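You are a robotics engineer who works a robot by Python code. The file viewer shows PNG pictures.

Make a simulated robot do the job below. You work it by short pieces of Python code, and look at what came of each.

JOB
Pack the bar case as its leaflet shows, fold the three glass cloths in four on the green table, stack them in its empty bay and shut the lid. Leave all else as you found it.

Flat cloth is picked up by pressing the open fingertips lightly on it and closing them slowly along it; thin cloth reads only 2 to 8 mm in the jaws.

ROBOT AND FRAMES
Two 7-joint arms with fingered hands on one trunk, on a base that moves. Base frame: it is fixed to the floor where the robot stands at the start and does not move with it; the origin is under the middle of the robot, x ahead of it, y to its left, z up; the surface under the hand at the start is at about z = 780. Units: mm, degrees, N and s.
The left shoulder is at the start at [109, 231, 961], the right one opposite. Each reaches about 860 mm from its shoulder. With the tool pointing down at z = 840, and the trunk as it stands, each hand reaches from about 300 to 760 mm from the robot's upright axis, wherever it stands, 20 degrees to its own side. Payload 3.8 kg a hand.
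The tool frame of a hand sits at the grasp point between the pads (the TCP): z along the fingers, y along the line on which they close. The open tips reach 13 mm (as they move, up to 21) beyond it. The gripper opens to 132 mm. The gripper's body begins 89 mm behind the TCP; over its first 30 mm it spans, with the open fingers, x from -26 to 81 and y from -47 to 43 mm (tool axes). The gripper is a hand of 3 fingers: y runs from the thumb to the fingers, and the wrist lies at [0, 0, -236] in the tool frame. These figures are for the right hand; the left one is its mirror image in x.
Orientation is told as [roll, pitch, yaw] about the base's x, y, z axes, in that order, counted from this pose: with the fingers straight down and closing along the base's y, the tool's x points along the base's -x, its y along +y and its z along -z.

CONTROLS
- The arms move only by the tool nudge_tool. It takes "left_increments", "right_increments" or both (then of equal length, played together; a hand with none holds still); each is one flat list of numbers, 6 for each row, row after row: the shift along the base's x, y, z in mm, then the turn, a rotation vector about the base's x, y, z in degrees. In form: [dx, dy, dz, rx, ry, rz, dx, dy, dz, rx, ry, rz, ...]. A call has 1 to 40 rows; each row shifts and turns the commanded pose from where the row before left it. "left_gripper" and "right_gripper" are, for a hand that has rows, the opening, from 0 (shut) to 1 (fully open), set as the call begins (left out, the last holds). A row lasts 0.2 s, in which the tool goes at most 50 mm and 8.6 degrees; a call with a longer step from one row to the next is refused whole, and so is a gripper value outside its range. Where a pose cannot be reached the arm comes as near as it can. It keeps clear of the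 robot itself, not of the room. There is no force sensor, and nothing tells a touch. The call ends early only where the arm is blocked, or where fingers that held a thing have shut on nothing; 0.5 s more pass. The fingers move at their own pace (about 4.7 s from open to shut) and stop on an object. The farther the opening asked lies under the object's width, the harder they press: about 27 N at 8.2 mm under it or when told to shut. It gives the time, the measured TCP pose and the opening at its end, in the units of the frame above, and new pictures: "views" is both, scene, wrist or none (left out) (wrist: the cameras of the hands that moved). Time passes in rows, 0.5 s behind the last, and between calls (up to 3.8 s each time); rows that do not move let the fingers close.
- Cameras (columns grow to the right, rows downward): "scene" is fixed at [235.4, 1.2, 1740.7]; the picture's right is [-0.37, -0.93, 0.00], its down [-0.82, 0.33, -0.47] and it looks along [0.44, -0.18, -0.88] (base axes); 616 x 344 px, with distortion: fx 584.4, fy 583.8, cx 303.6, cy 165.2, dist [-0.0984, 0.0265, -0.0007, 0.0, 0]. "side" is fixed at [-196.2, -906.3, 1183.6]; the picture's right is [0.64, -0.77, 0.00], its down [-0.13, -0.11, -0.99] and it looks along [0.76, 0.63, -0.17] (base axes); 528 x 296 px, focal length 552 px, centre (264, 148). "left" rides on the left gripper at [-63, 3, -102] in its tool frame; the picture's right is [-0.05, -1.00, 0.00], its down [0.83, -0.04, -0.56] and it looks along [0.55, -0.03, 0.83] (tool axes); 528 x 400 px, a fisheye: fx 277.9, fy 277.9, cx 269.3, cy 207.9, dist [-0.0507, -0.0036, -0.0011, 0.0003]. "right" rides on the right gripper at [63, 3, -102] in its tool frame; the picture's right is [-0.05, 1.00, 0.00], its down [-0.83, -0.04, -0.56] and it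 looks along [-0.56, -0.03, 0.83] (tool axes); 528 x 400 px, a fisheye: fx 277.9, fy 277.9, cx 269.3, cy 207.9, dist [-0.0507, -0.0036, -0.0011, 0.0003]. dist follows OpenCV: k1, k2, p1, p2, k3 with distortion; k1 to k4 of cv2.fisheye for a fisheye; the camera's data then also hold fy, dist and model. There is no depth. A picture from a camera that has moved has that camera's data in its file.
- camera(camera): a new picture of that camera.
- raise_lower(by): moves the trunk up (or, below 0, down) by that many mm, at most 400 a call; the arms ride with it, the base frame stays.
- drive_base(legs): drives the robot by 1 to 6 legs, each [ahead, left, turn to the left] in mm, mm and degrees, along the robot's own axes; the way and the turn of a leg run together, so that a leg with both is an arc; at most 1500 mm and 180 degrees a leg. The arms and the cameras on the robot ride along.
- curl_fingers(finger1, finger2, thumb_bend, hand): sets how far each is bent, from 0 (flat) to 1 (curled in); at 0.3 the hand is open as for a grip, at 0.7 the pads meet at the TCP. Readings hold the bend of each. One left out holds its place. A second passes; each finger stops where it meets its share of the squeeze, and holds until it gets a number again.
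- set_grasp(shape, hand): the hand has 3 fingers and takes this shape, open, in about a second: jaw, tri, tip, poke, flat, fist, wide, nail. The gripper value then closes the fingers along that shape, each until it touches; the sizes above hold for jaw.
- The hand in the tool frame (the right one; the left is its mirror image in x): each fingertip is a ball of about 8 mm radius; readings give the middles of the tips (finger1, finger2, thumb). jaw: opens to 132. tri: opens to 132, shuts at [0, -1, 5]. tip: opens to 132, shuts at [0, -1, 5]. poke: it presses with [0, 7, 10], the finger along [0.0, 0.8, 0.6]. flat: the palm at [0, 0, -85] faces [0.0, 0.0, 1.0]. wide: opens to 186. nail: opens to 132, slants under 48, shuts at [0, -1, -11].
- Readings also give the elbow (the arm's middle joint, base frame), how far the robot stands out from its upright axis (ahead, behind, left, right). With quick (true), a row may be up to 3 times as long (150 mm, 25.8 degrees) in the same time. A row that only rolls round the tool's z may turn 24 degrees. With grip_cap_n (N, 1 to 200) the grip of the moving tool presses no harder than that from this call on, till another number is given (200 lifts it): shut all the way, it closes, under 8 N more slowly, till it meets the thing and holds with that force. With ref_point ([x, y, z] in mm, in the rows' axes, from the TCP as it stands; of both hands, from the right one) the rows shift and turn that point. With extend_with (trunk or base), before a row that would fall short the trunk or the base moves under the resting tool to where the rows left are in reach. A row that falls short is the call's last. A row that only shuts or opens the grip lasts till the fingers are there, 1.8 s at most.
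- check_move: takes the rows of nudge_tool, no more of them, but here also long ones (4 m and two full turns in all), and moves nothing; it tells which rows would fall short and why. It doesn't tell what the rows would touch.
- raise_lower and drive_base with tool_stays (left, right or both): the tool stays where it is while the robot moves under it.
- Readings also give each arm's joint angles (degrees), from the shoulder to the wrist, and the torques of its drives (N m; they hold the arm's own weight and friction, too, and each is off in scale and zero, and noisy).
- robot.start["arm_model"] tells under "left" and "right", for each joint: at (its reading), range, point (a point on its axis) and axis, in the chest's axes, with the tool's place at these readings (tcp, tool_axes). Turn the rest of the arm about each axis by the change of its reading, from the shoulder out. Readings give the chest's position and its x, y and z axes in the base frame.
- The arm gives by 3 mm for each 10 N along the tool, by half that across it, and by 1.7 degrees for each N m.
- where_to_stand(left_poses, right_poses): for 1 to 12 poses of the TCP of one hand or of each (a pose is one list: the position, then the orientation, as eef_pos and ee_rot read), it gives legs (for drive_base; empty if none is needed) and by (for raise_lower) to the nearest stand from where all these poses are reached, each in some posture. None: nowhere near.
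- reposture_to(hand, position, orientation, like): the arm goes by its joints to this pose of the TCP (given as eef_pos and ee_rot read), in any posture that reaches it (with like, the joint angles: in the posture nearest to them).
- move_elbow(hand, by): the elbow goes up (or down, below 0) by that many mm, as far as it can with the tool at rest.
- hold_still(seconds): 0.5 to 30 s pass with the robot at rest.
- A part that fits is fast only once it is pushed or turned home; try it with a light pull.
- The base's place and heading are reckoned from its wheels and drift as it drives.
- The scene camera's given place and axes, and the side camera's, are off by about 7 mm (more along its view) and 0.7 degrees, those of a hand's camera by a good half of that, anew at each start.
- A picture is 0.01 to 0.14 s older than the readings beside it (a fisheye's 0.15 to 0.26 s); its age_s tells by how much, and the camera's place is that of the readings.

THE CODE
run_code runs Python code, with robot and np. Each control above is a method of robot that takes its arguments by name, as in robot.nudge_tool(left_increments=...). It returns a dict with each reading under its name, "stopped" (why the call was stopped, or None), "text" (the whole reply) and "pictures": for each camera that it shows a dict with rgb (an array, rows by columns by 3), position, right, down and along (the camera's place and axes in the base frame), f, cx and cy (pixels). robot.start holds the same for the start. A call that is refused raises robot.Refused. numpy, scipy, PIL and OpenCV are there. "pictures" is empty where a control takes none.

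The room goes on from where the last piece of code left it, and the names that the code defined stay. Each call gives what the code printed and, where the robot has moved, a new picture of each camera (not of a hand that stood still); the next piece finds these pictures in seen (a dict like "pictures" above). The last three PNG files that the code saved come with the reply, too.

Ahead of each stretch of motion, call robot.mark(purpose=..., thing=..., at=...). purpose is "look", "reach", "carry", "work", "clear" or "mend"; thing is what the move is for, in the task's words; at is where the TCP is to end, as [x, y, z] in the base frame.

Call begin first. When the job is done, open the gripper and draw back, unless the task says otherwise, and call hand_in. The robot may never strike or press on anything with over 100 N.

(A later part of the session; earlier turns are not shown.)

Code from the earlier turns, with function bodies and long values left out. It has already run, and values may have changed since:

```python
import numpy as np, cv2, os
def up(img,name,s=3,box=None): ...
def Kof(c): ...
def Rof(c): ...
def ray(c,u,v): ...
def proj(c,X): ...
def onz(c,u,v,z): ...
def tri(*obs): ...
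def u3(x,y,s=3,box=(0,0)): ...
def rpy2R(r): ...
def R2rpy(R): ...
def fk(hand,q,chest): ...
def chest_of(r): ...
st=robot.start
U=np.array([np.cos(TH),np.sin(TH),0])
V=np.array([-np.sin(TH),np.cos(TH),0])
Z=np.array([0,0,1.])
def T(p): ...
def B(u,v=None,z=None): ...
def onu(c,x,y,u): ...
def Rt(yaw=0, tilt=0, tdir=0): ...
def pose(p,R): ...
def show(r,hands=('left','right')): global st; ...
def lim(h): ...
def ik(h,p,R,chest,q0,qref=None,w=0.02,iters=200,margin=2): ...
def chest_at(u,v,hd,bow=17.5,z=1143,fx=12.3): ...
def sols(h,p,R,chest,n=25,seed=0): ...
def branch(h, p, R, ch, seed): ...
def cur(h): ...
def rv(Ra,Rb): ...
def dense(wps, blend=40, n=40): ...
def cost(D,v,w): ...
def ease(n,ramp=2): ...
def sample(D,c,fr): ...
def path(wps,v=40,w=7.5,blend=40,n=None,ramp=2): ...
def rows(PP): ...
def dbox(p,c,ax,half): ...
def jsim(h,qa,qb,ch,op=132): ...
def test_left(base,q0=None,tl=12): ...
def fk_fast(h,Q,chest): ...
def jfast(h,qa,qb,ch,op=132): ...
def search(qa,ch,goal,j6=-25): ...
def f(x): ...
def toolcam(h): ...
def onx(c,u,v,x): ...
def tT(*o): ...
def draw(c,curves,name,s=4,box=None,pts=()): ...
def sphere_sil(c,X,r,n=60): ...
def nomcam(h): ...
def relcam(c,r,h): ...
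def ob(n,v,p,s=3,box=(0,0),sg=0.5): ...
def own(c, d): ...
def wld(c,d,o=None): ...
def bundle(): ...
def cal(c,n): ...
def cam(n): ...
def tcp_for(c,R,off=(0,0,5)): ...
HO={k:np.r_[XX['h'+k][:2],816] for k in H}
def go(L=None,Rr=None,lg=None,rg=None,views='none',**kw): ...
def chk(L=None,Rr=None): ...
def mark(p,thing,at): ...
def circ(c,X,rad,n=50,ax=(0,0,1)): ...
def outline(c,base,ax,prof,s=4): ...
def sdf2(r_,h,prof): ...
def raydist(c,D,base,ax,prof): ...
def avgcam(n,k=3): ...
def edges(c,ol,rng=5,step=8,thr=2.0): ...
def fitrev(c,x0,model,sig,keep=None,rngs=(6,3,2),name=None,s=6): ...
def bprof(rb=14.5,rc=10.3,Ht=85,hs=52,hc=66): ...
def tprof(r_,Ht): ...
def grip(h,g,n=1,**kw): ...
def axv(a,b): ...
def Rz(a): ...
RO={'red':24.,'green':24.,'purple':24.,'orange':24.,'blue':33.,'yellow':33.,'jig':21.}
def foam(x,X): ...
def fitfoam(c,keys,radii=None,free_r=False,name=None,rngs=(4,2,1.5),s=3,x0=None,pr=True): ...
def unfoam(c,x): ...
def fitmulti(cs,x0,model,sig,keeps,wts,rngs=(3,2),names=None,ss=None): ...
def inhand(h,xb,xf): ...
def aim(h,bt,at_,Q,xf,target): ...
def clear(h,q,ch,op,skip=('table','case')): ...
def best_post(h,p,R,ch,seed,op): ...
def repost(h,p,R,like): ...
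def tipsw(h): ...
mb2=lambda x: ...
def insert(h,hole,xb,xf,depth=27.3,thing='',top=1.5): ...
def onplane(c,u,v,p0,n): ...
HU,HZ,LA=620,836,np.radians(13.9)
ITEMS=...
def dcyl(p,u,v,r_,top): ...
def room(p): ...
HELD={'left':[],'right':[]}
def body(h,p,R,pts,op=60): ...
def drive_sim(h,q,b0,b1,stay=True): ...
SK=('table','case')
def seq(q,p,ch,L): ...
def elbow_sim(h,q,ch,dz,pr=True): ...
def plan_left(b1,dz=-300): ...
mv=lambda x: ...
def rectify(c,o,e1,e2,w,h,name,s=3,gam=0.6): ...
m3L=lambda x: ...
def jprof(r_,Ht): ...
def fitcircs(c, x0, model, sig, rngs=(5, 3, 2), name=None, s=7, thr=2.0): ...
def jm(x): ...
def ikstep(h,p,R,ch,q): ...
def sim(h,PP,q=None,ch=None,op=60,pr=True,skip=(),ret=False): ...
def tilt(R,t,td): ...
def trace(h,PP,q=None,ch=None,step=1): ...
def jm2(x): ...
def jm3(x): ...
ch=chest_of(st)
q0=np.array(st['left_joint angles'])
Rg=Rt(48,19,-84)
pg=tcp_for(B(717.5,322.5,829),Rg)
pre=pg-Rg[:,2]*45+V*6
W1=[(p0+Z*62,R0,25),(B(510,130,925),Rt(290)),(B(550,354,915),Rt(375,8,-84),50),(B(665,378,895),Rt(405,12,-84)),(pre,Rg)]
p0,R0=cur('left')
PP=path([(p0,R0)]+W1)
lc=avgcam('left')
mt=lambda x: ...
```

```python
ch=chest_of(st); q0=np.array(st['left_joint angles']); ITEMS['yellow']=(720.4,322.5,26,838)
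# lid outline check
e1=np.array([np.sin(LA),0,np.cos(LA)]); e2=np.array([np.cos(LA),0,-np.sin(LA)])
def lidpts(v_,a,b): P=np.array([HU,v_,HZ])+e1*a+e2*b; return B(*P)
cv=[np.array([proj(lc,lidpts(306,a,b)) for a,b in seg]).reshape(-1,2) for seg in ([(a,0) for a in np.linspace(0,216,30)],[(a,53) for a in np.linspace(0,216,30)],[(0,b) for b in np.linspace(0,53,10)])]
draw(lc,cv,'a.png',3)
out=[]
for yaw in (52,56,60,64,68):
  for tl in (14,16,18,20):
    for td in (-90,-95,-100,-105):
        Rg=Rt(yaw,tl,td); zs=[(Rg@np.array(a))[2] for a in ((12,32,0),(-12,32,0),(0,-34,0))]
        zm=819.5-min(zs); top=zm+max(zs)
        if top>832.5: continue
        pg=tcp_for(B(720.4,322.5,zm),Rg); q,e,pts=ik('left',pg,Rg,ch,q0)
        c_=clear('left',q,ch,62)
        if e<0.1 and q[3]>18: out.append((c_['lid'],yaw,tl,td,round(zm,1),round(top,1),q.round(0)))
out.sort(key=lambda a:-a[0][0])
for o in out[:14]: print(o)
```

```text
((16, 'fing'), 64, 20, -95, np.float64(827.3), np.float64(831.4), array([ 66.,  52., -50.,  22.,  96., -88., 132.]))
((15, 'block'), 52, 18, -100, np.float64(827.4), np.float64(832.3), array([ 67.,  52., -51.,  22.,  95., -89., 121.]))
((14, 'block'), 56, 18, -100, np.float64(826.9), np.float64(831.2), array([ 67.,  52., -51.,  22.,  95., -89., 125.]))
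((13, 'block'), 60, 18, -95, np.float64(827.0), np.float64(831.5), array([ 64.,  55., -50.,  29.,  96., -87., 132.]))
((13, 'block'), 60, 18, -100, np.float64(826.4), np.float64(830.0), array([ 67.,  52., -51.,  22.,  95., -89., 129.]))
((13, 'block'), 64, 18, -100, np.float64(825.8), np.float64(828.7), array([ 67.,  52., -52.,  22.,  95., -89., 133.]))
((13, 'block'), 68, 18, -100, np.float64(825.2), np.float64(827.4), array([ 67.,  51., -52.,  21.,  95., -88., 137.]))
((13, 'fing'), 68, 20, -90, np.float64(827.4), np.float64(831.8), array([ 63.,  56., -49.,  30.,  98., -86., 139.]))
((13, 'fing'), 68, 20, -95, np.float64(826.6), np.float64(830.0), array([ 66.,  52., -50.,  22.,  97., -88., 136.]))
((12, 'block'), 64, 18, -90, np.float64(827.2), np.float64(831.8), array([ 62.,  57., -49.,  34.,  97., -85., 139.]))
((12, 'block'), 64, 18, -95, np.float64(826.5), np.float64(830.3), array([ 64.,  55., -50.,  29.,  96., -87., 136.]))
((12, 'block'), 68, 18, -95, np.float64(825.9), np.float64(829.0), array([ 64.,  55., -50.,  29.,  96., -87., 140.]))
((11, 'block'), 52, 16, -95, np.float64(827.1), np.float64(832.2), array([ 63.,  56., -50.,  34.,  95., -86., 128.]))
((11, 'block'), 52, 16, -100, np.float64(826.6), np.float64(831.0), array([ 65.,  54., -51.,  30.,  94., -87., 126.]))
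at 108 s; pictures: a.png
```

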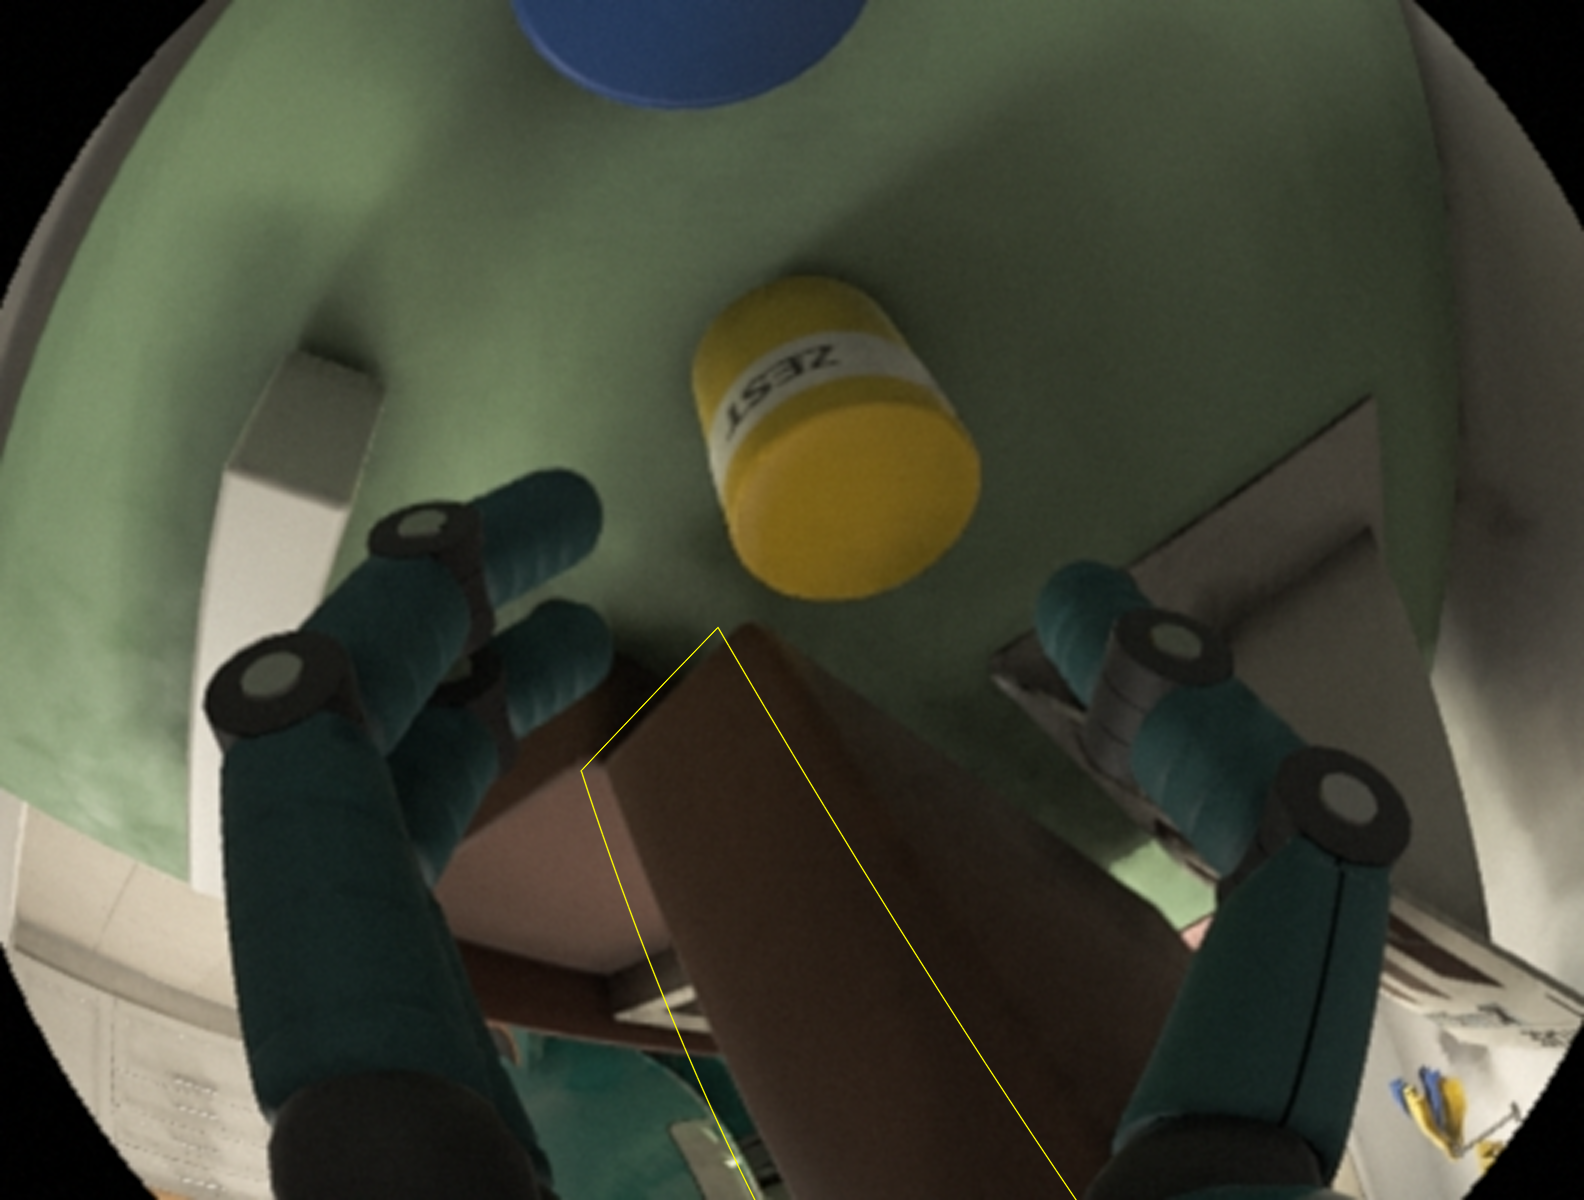

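```python
Rg=Rt(62,19,-95); pg=tcp_for(B(720.4,322.5,827.0),Rg)
d62=U*np.cos(np.radians(62))+V*np.sin(np.radians(62))
p,R=cur('left'); PP=path([(p,R),(pg+Z*22+d62*7,Rg,8),(pg,Rg)],v=16,w=5)
sim('left',PP,op=66,skip=SK); t=chk(PP)
if 'every row' in t:
    mark('reach','yellow tin',pg); go(PP,None)
    lc=avgcam('left'); 
    xt=fitrev(lc,[720.4,322.5,781.2,26,57],mt,[3,3,2,0.05,1],name='a.png',s=5,rngs=(4,2))
    p,R=cur('left'); print('tin in tool',R.T@(B(xt[0],xt[1],827)-p),[T(a) for a in tipsw('left')])
```

```text
left 7 rows err 0.0 q [ 65.  54. -50.  26.  96. -88. 132.] elb [ 458.  284. 1113.] margin [104.  77.  97.  23.  66.  26.  40.] dq 5 {'lwall': (36, 'fore', 1), 'lid': (15, 'block', 7), 'yellow': (7, 'fing', 7)}
every row is in reach
left fingertips at the last pose, as now bent (base frame): [[746.0, 206.0, 818.0], [731.0, 189.0, 825.0], [803.0, 147.0, 833.0]]
t 109.6 stopped None
left T [720.5 323.7 831.2] rpy [-7.6, 17.6, 49.4] w 65.7 q [64.8, 53.3, -49.1, 25.5, 95.3, -87.9, 132.3] elbowT [ 458.9  283.1 1111.8]
chestT [ 173.7 -151.6 1182.5] bow 7.4 base [157.3, -185.7, -11.2] out [600.0, 280.0, 610.0, 560.0] travel [-480.0, 2.0]
   left off [-0.  -0.4 -0.5] [-0.1  0.2  0.1]
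fit [719.81, 321.66, 781.07, 25.99, 57.13] n 190 med 0.07
tin in tool [0.8 0.2 4.7] [array([690.3, 351.2, 817.7]), array([678.1, 330.5, 825. ]), array([757.8, 304. , 832.6])]
at 110 s; pictures: scene, left, side, a.png
```

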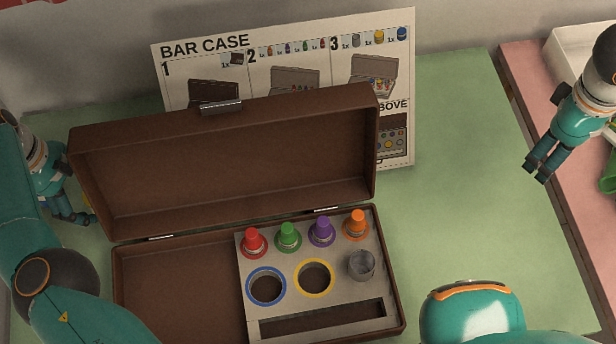

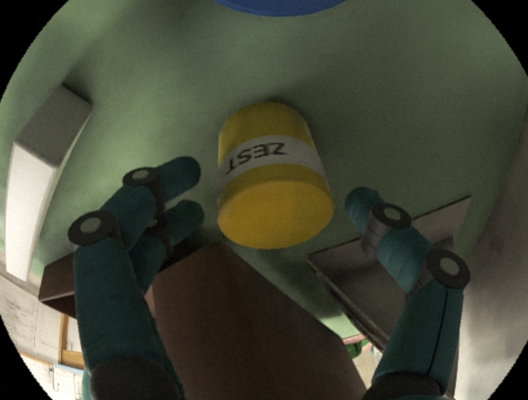

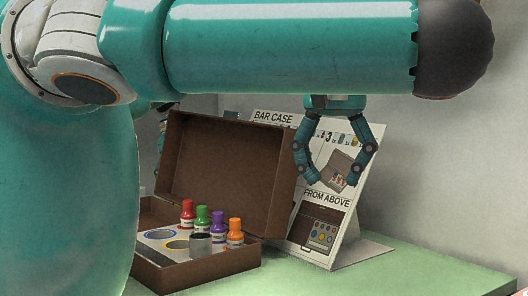

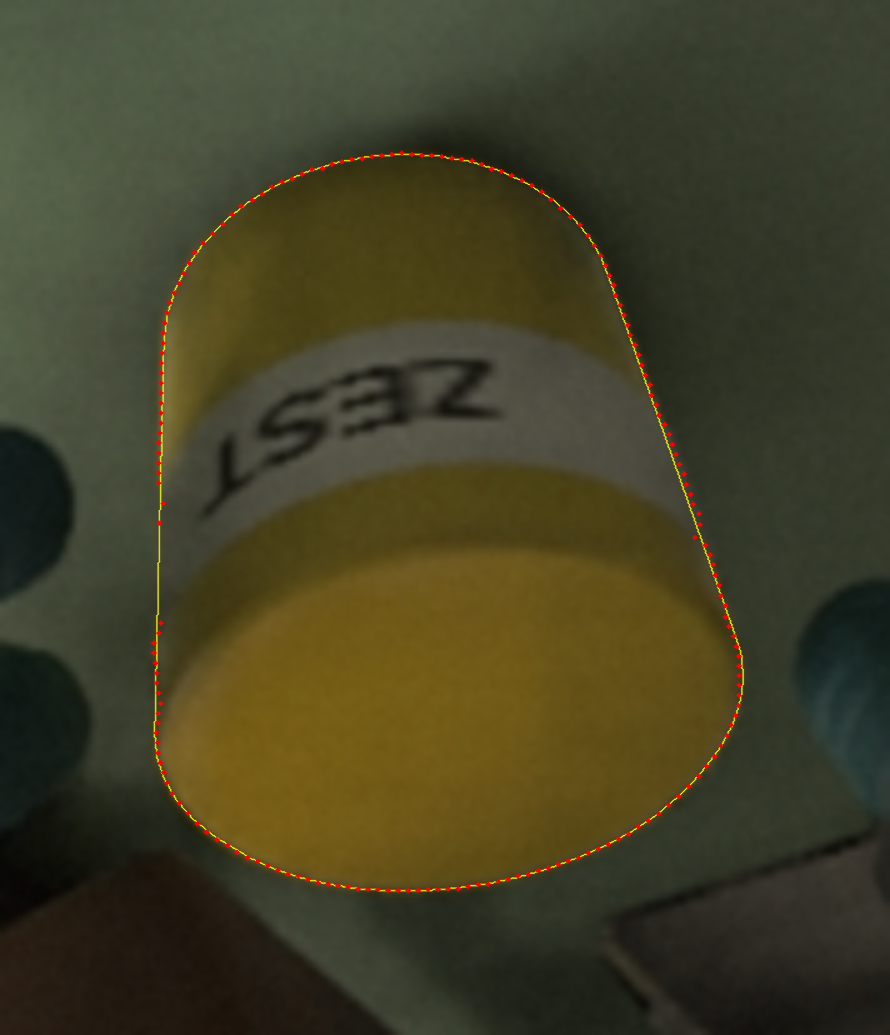

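```python
grip('left',0.0,grip_cap_n=12)
lc=avgcam('left'); up(lc['rgb'],'lc.png',3,(120,60,420,320))
mt2=lambda x:(B(*x[:3]),axv(x[3],x[4]),tprof(26,57.1))
kf=lambda E,h: np.ones(len(E),bool)
xb=fitrev(lc,[xt[0],xt[1],xt[2],0,0],mt2,[3,3,2,3,3],name='a.png',s=5,rngs=(4,2))
```

```text
t 111.1 stopped None
left T [720.7 323.7 831.6] rpy [-7.6, 17.6, 49.4] w 45.5 q [64.9, 53.3, -49.1, 25.5, 95.3, -87.9, 132.3] elbowT [ 458.9  283.1 1111.8]
chestT [ 173.6 -151.6 1182.5] bow 7.4 base [157.3, -185.7, -11.2] out [600.0, 280.0, 610.0, 560.0] travel [-480.0, 2.0]
  tips [[-11.2, 30.0, 4.6], [12.3, 30.9, 5.2], [0.0, -30.6, 3.9]]
fit [719.47, 322.01, 781.46, -0.51, 0.66] n 189 med 0.06
at 111 s; pictures: scene, left, side, lc.png, a.png
```

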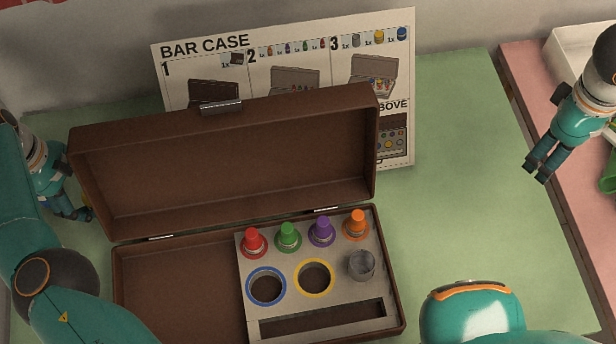

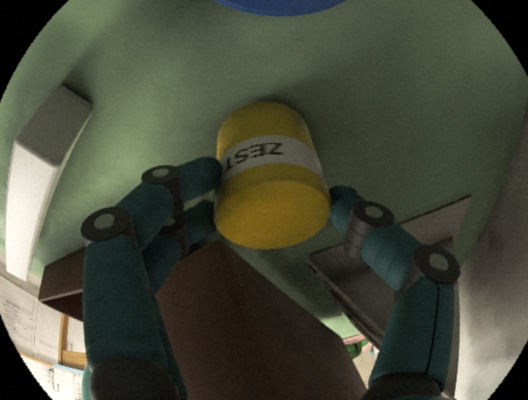

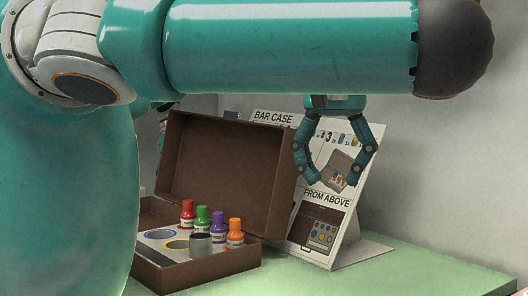

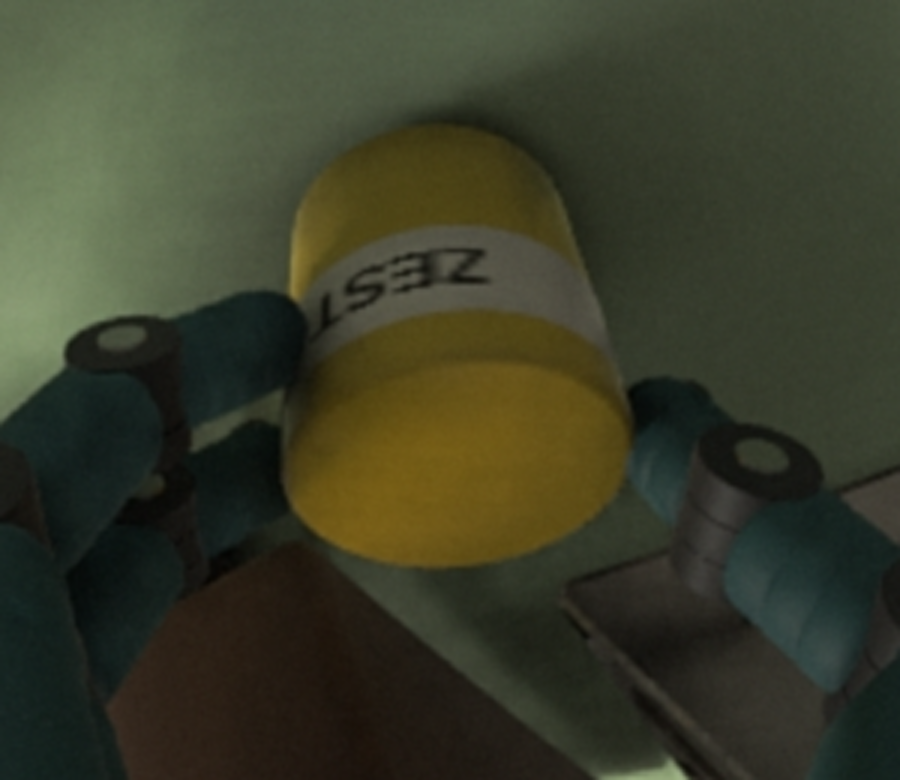

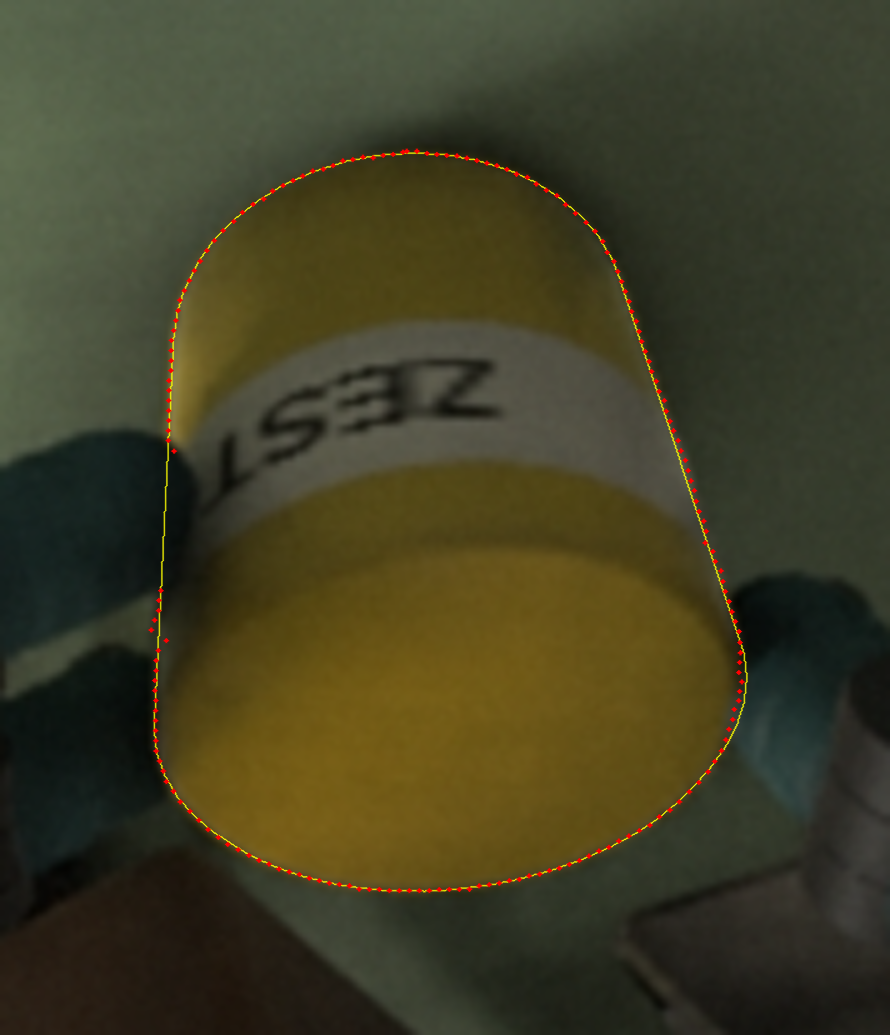

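```python
pg,Rg=cur('left'); cb=B(*xb[:3]); ch=chest_of(st); q0=np.array(st['left_joint angles'])
ITEMS['yellow']=(0,0,0.1,0); HELD['left']=[(Rg.T@(cb+Z*z-pg),27) for z in (22,36)]
for yw in (340,348,355):
    Q_=Rz(yw-422); Rh=Q_@Rg; ph=HO['yellow']+B(2.4,-2.5,-1)+Z*7+Q_@(pg-cb)
    W2=[(pg+Z*20+V*10,Rg,15),(B(685,358,880),Rz(-8)@Rg,30),(B(545,350,912),Rz(-16)@Rg),(B(495,160,928),Rz((yw-422)*0.68)@Rg),(ph+Z*48,Rh,25),(ph,Rh)]
    print(yw,end=' '); PP3=path([(pg,Rg)]+W2,v=36); q_=sim('left',PP3,q0,ch,op=48,skip=SK)
    PP4=path([(ph,Rh),(ph-Z*34.5,Rh)]); sim('left',PP4,q_,ch,op=62,skip=SK)
```

```text
340 left 20 rows err 0.0 q [ 68.  48. -65. 110.  93. -95. 144.] elb [ 475.  256. 1104.] margin [101.  54.  82.  22.  52.  16.  25.] dq 14 {'lwall': (25, 'fore', 4), 'lid': (18, 'fing', 5), 'jigger': (20, 'fing', 20), 'bp': (31, 'held', 20), 'bg': (12, 'fing', 20), 'bar': (21, 'held', 5)}
left 1 rows err 0.0 q [ 65.  47. -67. 108.  89. -92. 142.] elb [ 471.  253. 1087.] margin [105.  70.  80.  36.  75.  23.  30.] dq 0 {'lid': (16, 'cam', 1), 'jigger': (2, 'fing', 1), 'bp': (28, 'cam', 1), 'bg': (-2, 'fing', 1), 'br': (24, 'fing', 1)}
348 left 20 rows err 0.0 q [ 65.  49. -62. 111.  92. -94. 151.] elb [ 467.  264. 1097.] margin [101.  54.  85.  22.  52.  17.  18.] dq 14 {'lwall': (25, 'fore', 4), 'lid': (18, 'fing', 5), 'jigger': (19, 'fing', 20), 'bp': (31, 'held', 20), 'bg': (17, 'fing', 20), 'bar': (21, 'held', 5), 'br': (39, 'fing', 20)}
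left 1 rows err 0.0 q [ 63.  48. -64. 109.  88. -91. 148.] elb [ 463.  262. 1080.] margin [107.  71.  83.  35.  76.  24.  24.] dq 0 {'lid': (14, 'cam', 1), 'jigger': (2, 'fing', 1), 'bp': (30, 'cam', 1), 'bg': (6, 'fing', 1), 'br': (22, 'fing', 1)}
355 left 20 rows err 0.0 q [ 63.  50. -60. 112.  92. -93. 156.] elb [ 460.  272. 1092.] margin [101.  54.  87.  22.  52.  19.  13.] dq 14 {'lwall': (25, 'fore', 4), 'lid': (18, 'fing', 5), 'jigger': (19, 'fing', 20), 'bp': (31, 'held', 20), 'bg': (22, 'fing', 20), 'bar': (21, 'held', 5)}
left 1 rows err 0.0 q [ 61.  49. -62. 110.  88. -90. 154.] elb [ 455.  269. 1076.] margin [109.  72.  85.  34.  76.  25.  18.] dq 0 {'lid': (14, 'cam', 1), 'jigger': (3, 'fing', 1), 'bp': (31, 'held', 1), 'bg': (13, 'fing', 1), 'br': (23, 'fing', 1)}
at 111 s; pictures: none, as the robot has not moved
```

```python
yw=353; Q_=Rz(yw-422); Rh=Q_@Rg; ph=HO['yellow']+B(2.0,-1.5,-1)+Z*8+Q_@(pg-cb)
W2=[(pg+Z*20+V*10,Rg,15),(B(685,358,880),Rz(-8)@Rg,30),(B(545,350,912),Rz(-16)@Rg),(B(495,160,928),Rz((yw-422)*0.68)@Rg),(ph+Z*48,Rh,25),(ph,Rh)]
PP=path([(pg,Rg)]+W2,v=34); t=chk(PP)
if 'every row' in t:
    mark('carry','yellow tin',ph-Z*35); go(PP,None)
    lc=avgcam('left'); sd=avgcam('side'); sc=avgcam('scene')
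    up(lc['rgb'],'lc.png',2); up(sd['rgb'],'sd.png',6,(110,170,270,290))
```

```text
every row is in reach
left fingertips at the last pose, as now bent (base frame): [[515.0, -99.0, 861.0], [494.0, -90.0, 868.0], [487.0, -153.0, 873.0]]
t 115.7 stopped None
left T [512.2 -22.5 873.5] rpy [-8.0, 17.4, -19.7] w 45.2 q [62.2, 49.7, -58.0, 112.3, 91.1, -94.7, 154.7] elbowT [ 459.1  271.  1084.9]
chestT [ 174.2 -151.4 1182. ] bow 7.5 base [157.3, -185.7, -11.2] out [450.0, 280.0, 490.0, 560.0] travel [-480.0, 2.0]
   left off [ 0.2 -0.3  0.4] [-0.4 -0.1  0. ]
at 116 s; pictures: scene, left, side, lc.png, sd.png
```

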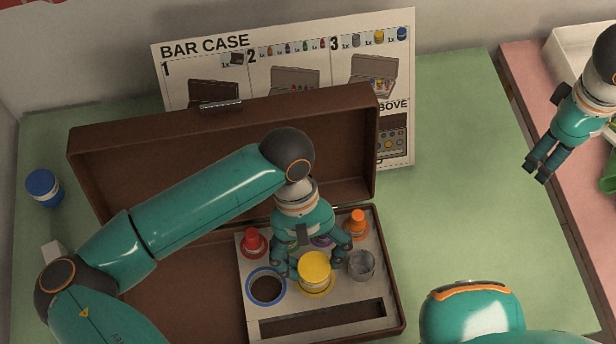

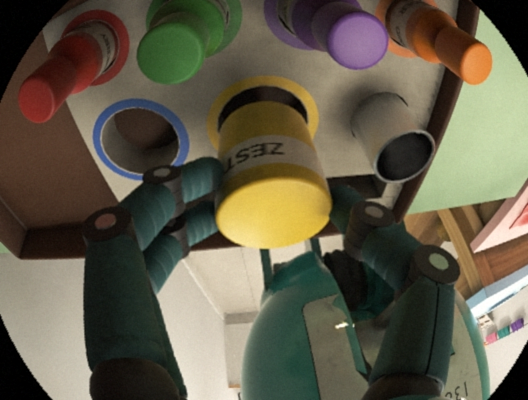

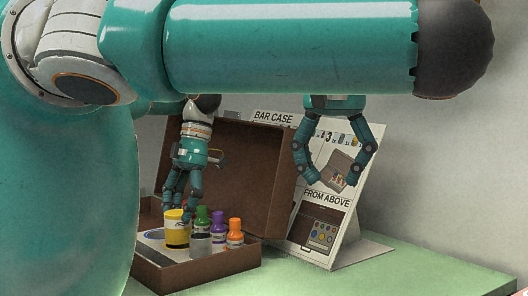

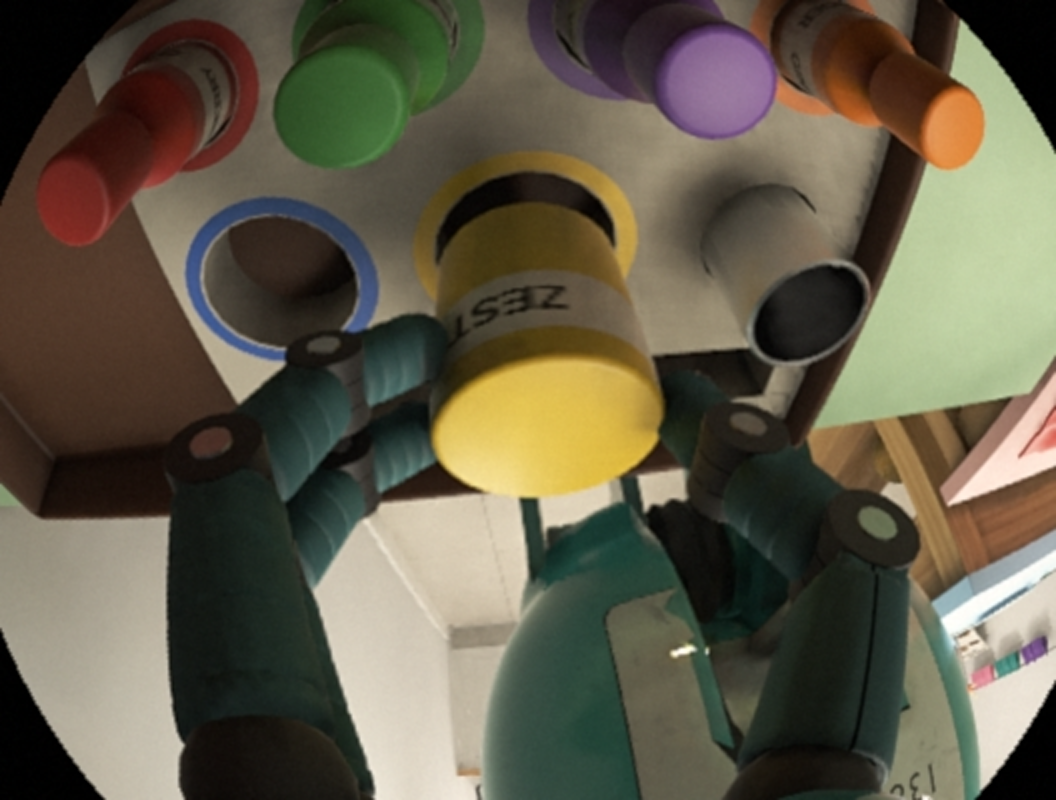

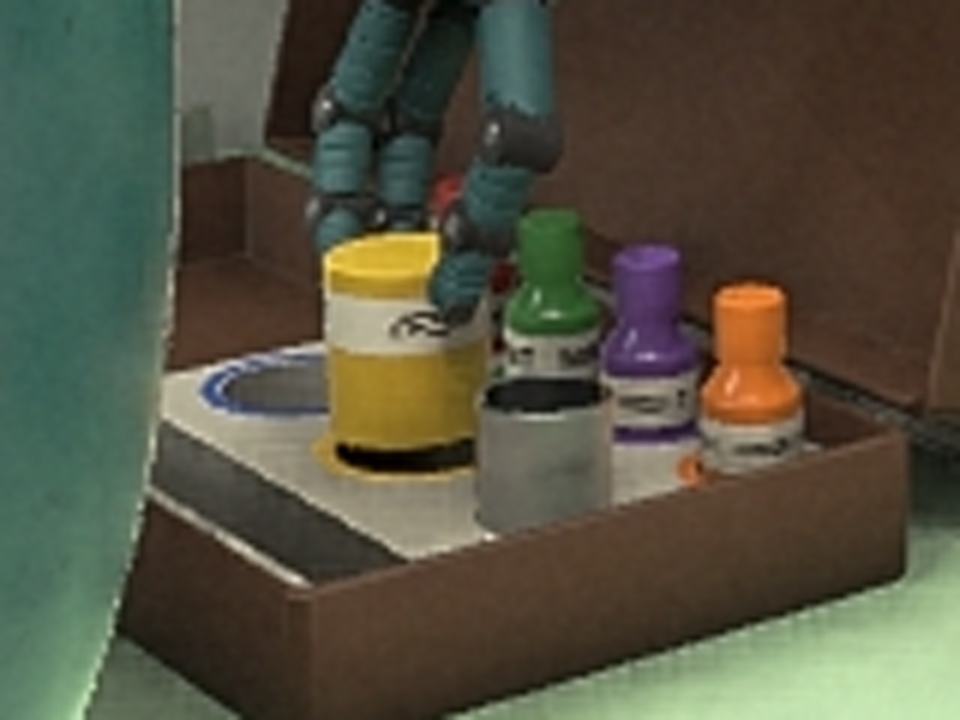

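```python
print(RO)
p,R=cur('left')
xf=fitfoam(lc,['yellow','blue','br','bg','bp'] if 'br' in RO else list(RO),x0=[2,-2,-1,0,0,0],name='a.png',s=2)
b_in=T(p+R@Rg.T@(cb-pg)); print('pred',b_in, T(foam(xf,HO['yellow'])[0]))
```

```text
{'red': 23.755297069626806, 'green': 23.755297069626806, 'purple': 23.755297069626806, 'orange': 23.755297069626806, 'blue': 33.781097732647936, 'yellow': 33.781097732647936, 'jig': np.float64(21.706195118657917)}
foam [3.23, -3.61, -4.1, -0.64, -0.28, 0.0, 23.76, 23.76, 23.76, 23.76, 33.78, 33.86, 22.66] med 0.07
pred [510.3 -22.3 823.4] [511.1 -23.3 811.9]
at 116 s; pictures: a.png
```

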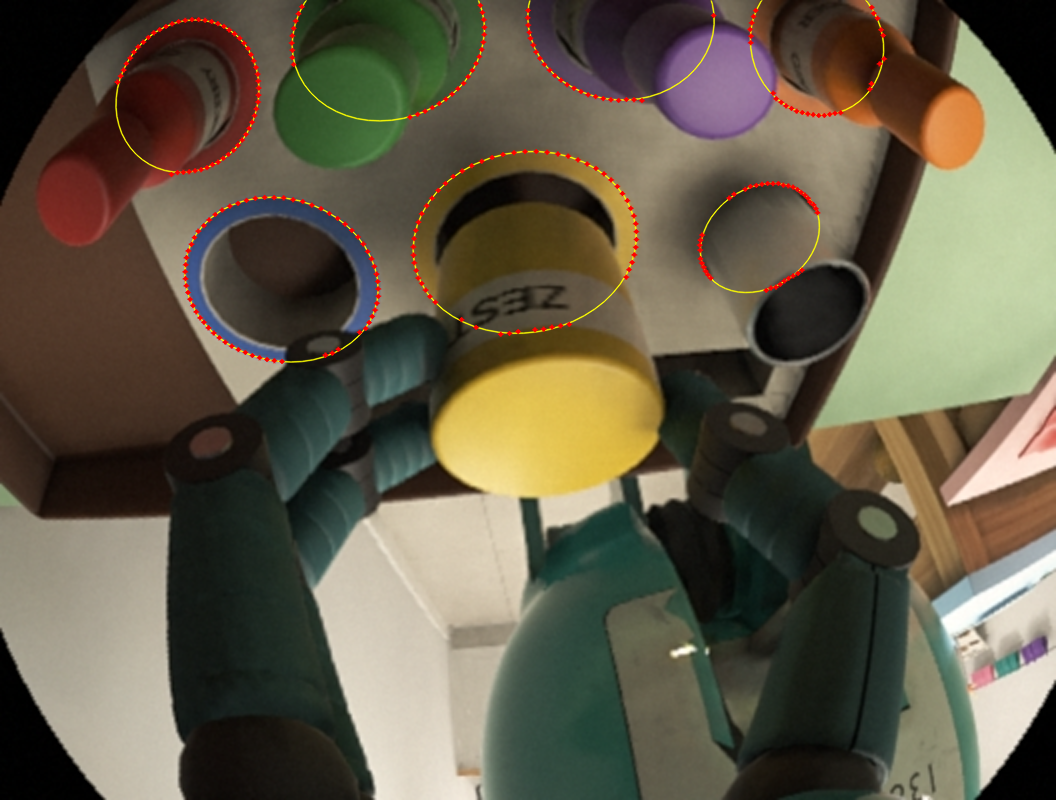

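```python
xf=fitfoam(lc,['yellow','blue','red','green','purple','orange'],x0=xf[:6])
mt3=lambda x:(B(*x[:3]),axv(x[3],x[4]),tprof(x[5],x[6]))
x0=[507,-19,827,0,0,26,57.1]
xa=fitmulti([unfoam(lc,xf)],x0,mt3,[4,4,4,3,3,0.01,0.01],[None],[0.3])
xb=fitmulti([unfoam(lc,xf),sd,sc],xa,mt3,[4,4,4,3,3,0.6,1.2],[None,None,None],[0.3,0.7,0.7],names=['a.png','b.png','c.png'],ss=[4,10,10])
print(T(HO['yellow']))
```

```text
foam [3.35, -3.69, -4.03, -0.59, -0.33, -0.07, 33.79, 33.78, 23.76, 23.76, 23.92, 23.76] med 0.07
fit [507.58, -19.15, 828.21, -0.59, 0.64, 25.5, 57.1] [(196, 0.1)]
fit [505.98, -19.4, 825.35, -1.45, 0.68, 25.8, 58.76] [(190, 0.11), (106, 1.38), (109, 0.31)]
[507.9 -20.1 816. ]
at 116 s; pictures: a.png, b.png, c.png
```

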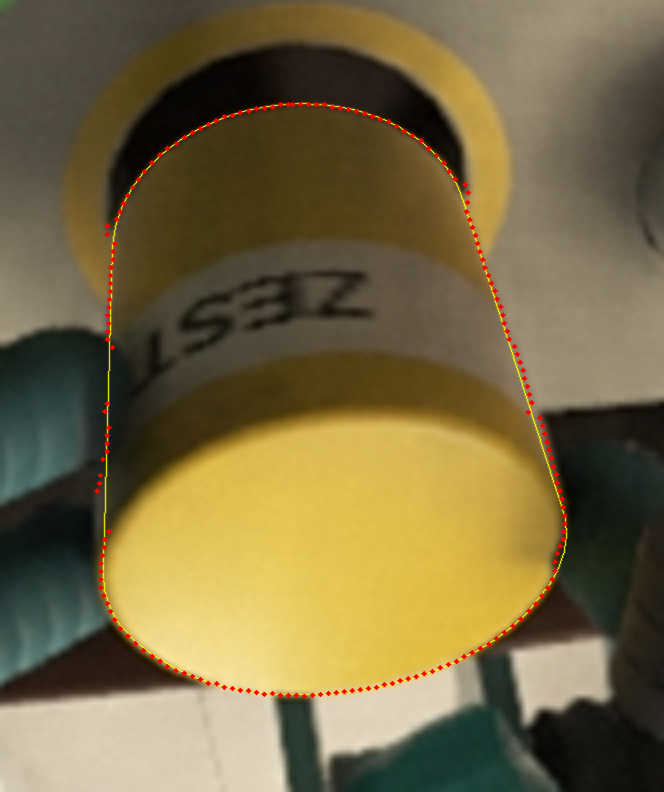

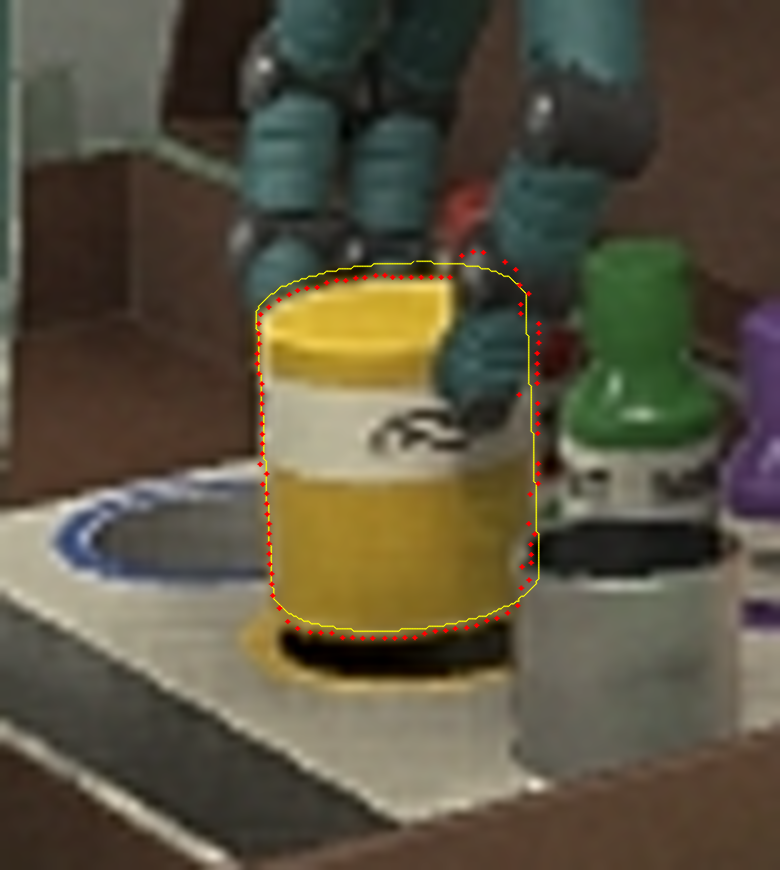

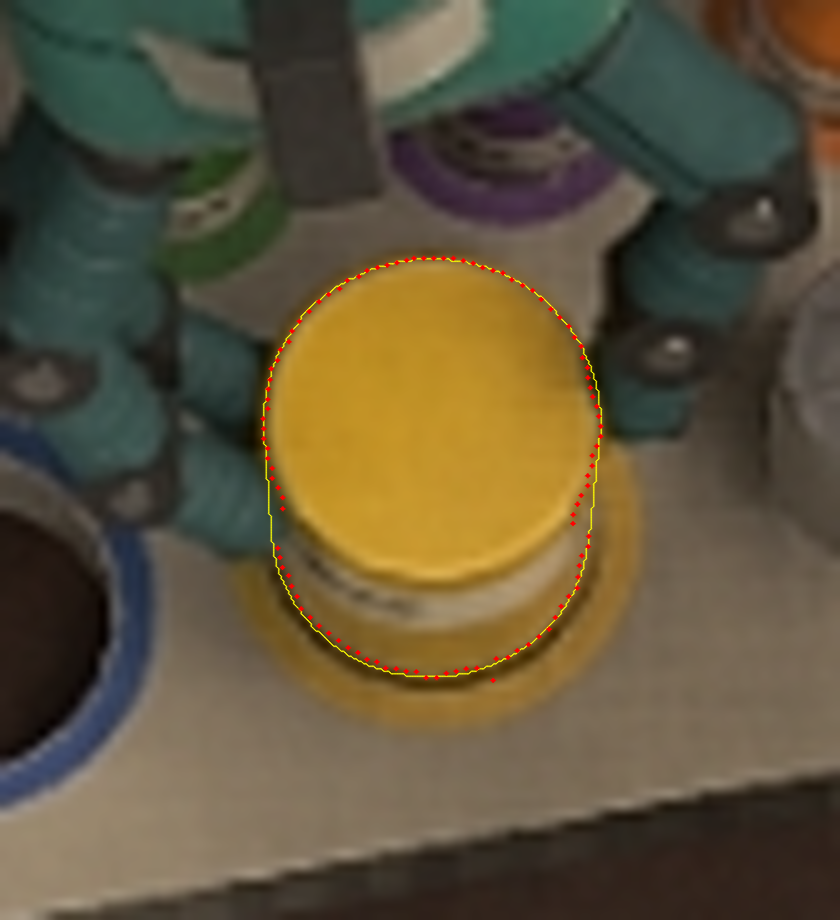

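```python
draw(sd,[circ(sd,HO[k],r_) for k,r_ in (('yellow',33.8),('yellow',26.7),('blue',33.8),('blue',26.7))],'b.png',14,(138,203,205,258))
draw(sc,[circ(sc,HO[k],r_) for k,r_ in (('yellow',33.8),('yellow',26.7),('blue',33.8),('blue',26.7))],'c.png',10,(240,245,345,312))
xc=fitmulti([sd,sc],[506,-19.4,823.5,-1,0.6,26,57],mt3,[4,4,4,3,3,0.6,1.2],[None,None],[0.5,0.5])
xd=fitmulti([unfoam(lc,xf),sd,sc],xc,mt3,[4,4,4,3,3,0.6,1.2],[None,None,None],[0.4,0.5,0.5],names=['a.png',None,None],ss=[4,10,10])
```

```text
fit [504.41, -18.08, 823.22, 1.3, -0.91, 25.77, 57.69] [(108, 0.43), (112, 0.34)]
fit [503.9, -19.18, 823.27, 1.52, 0.2, 25.95, 58.1] [(132, 0.12), (110, 0.37), (113, 0.36)]
at 116 s; pictures: b.png, c.png, a.png
```

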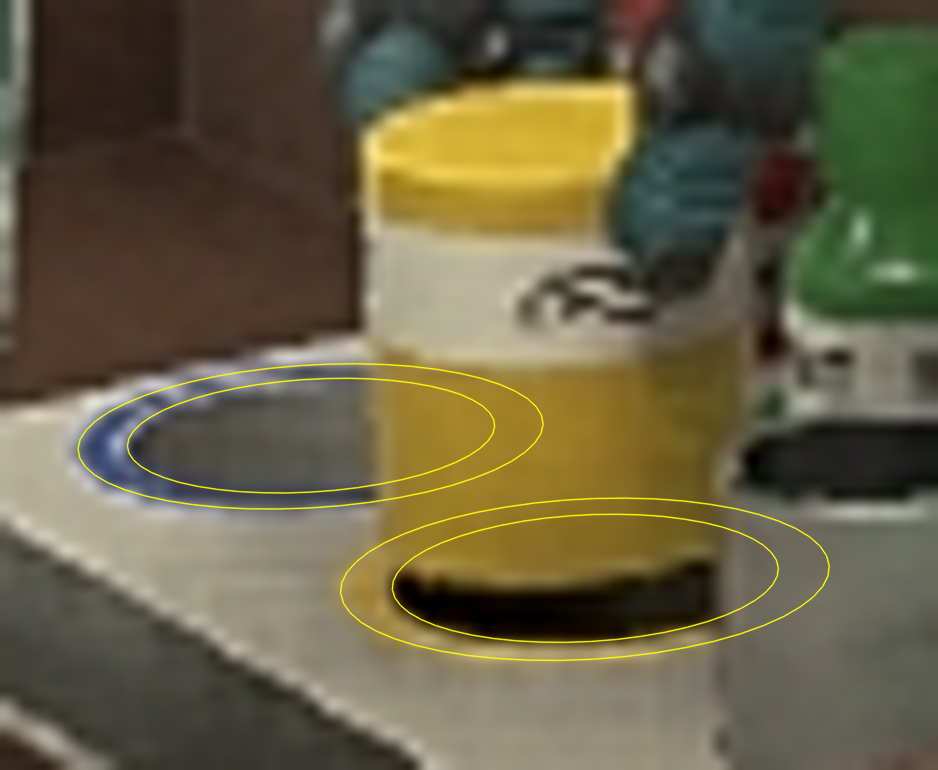

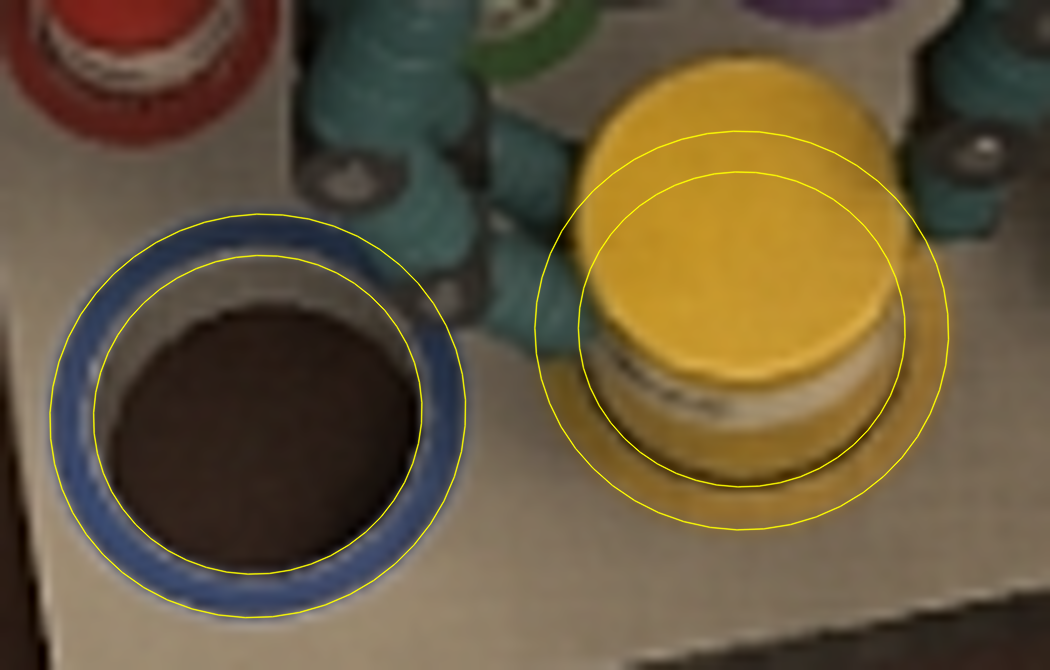

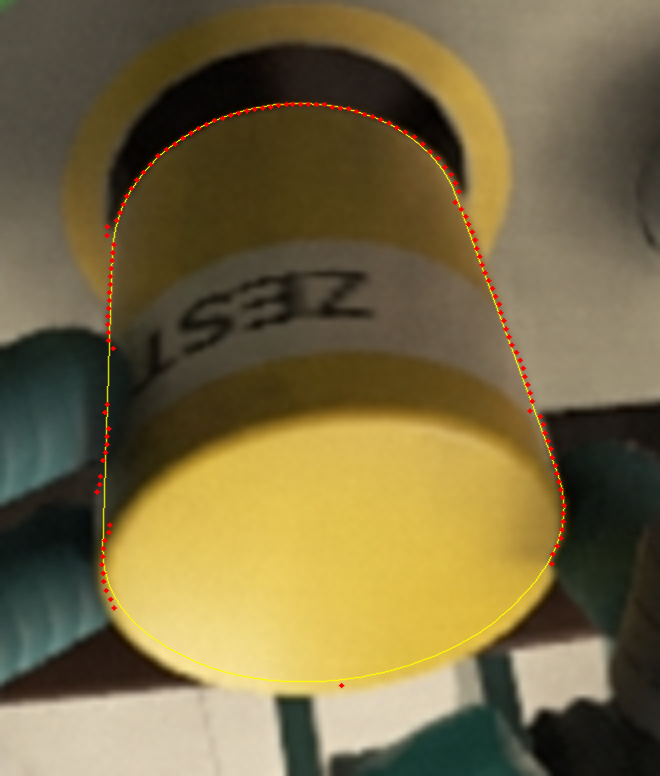

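```python
tp=tipsw('left'); print([T(a) for a in tp])
draw(sd,[sphere_sil(sd,a,8) for a in tp]+[(sphere_sil(sd,a-B(*xf[:3]),8),(255,0,255)) for a in tp],'b.png',16,(150,180,210,235))
draw(sc,[sphere_sil(sc,a,8) for a in tp]+[(sphere_sil(sc,a-B(*xf[:3]),8),(255,0,255)) for a in tp],'c.png',12,(265,235,355,295))
```

```text
[array([524.3,   5.1, 861.8]), array([502. ,   9.1, 868.2]), array([507.5, -55.3, 874.1])]
at 116 s; pictures: b.png, c.png
```

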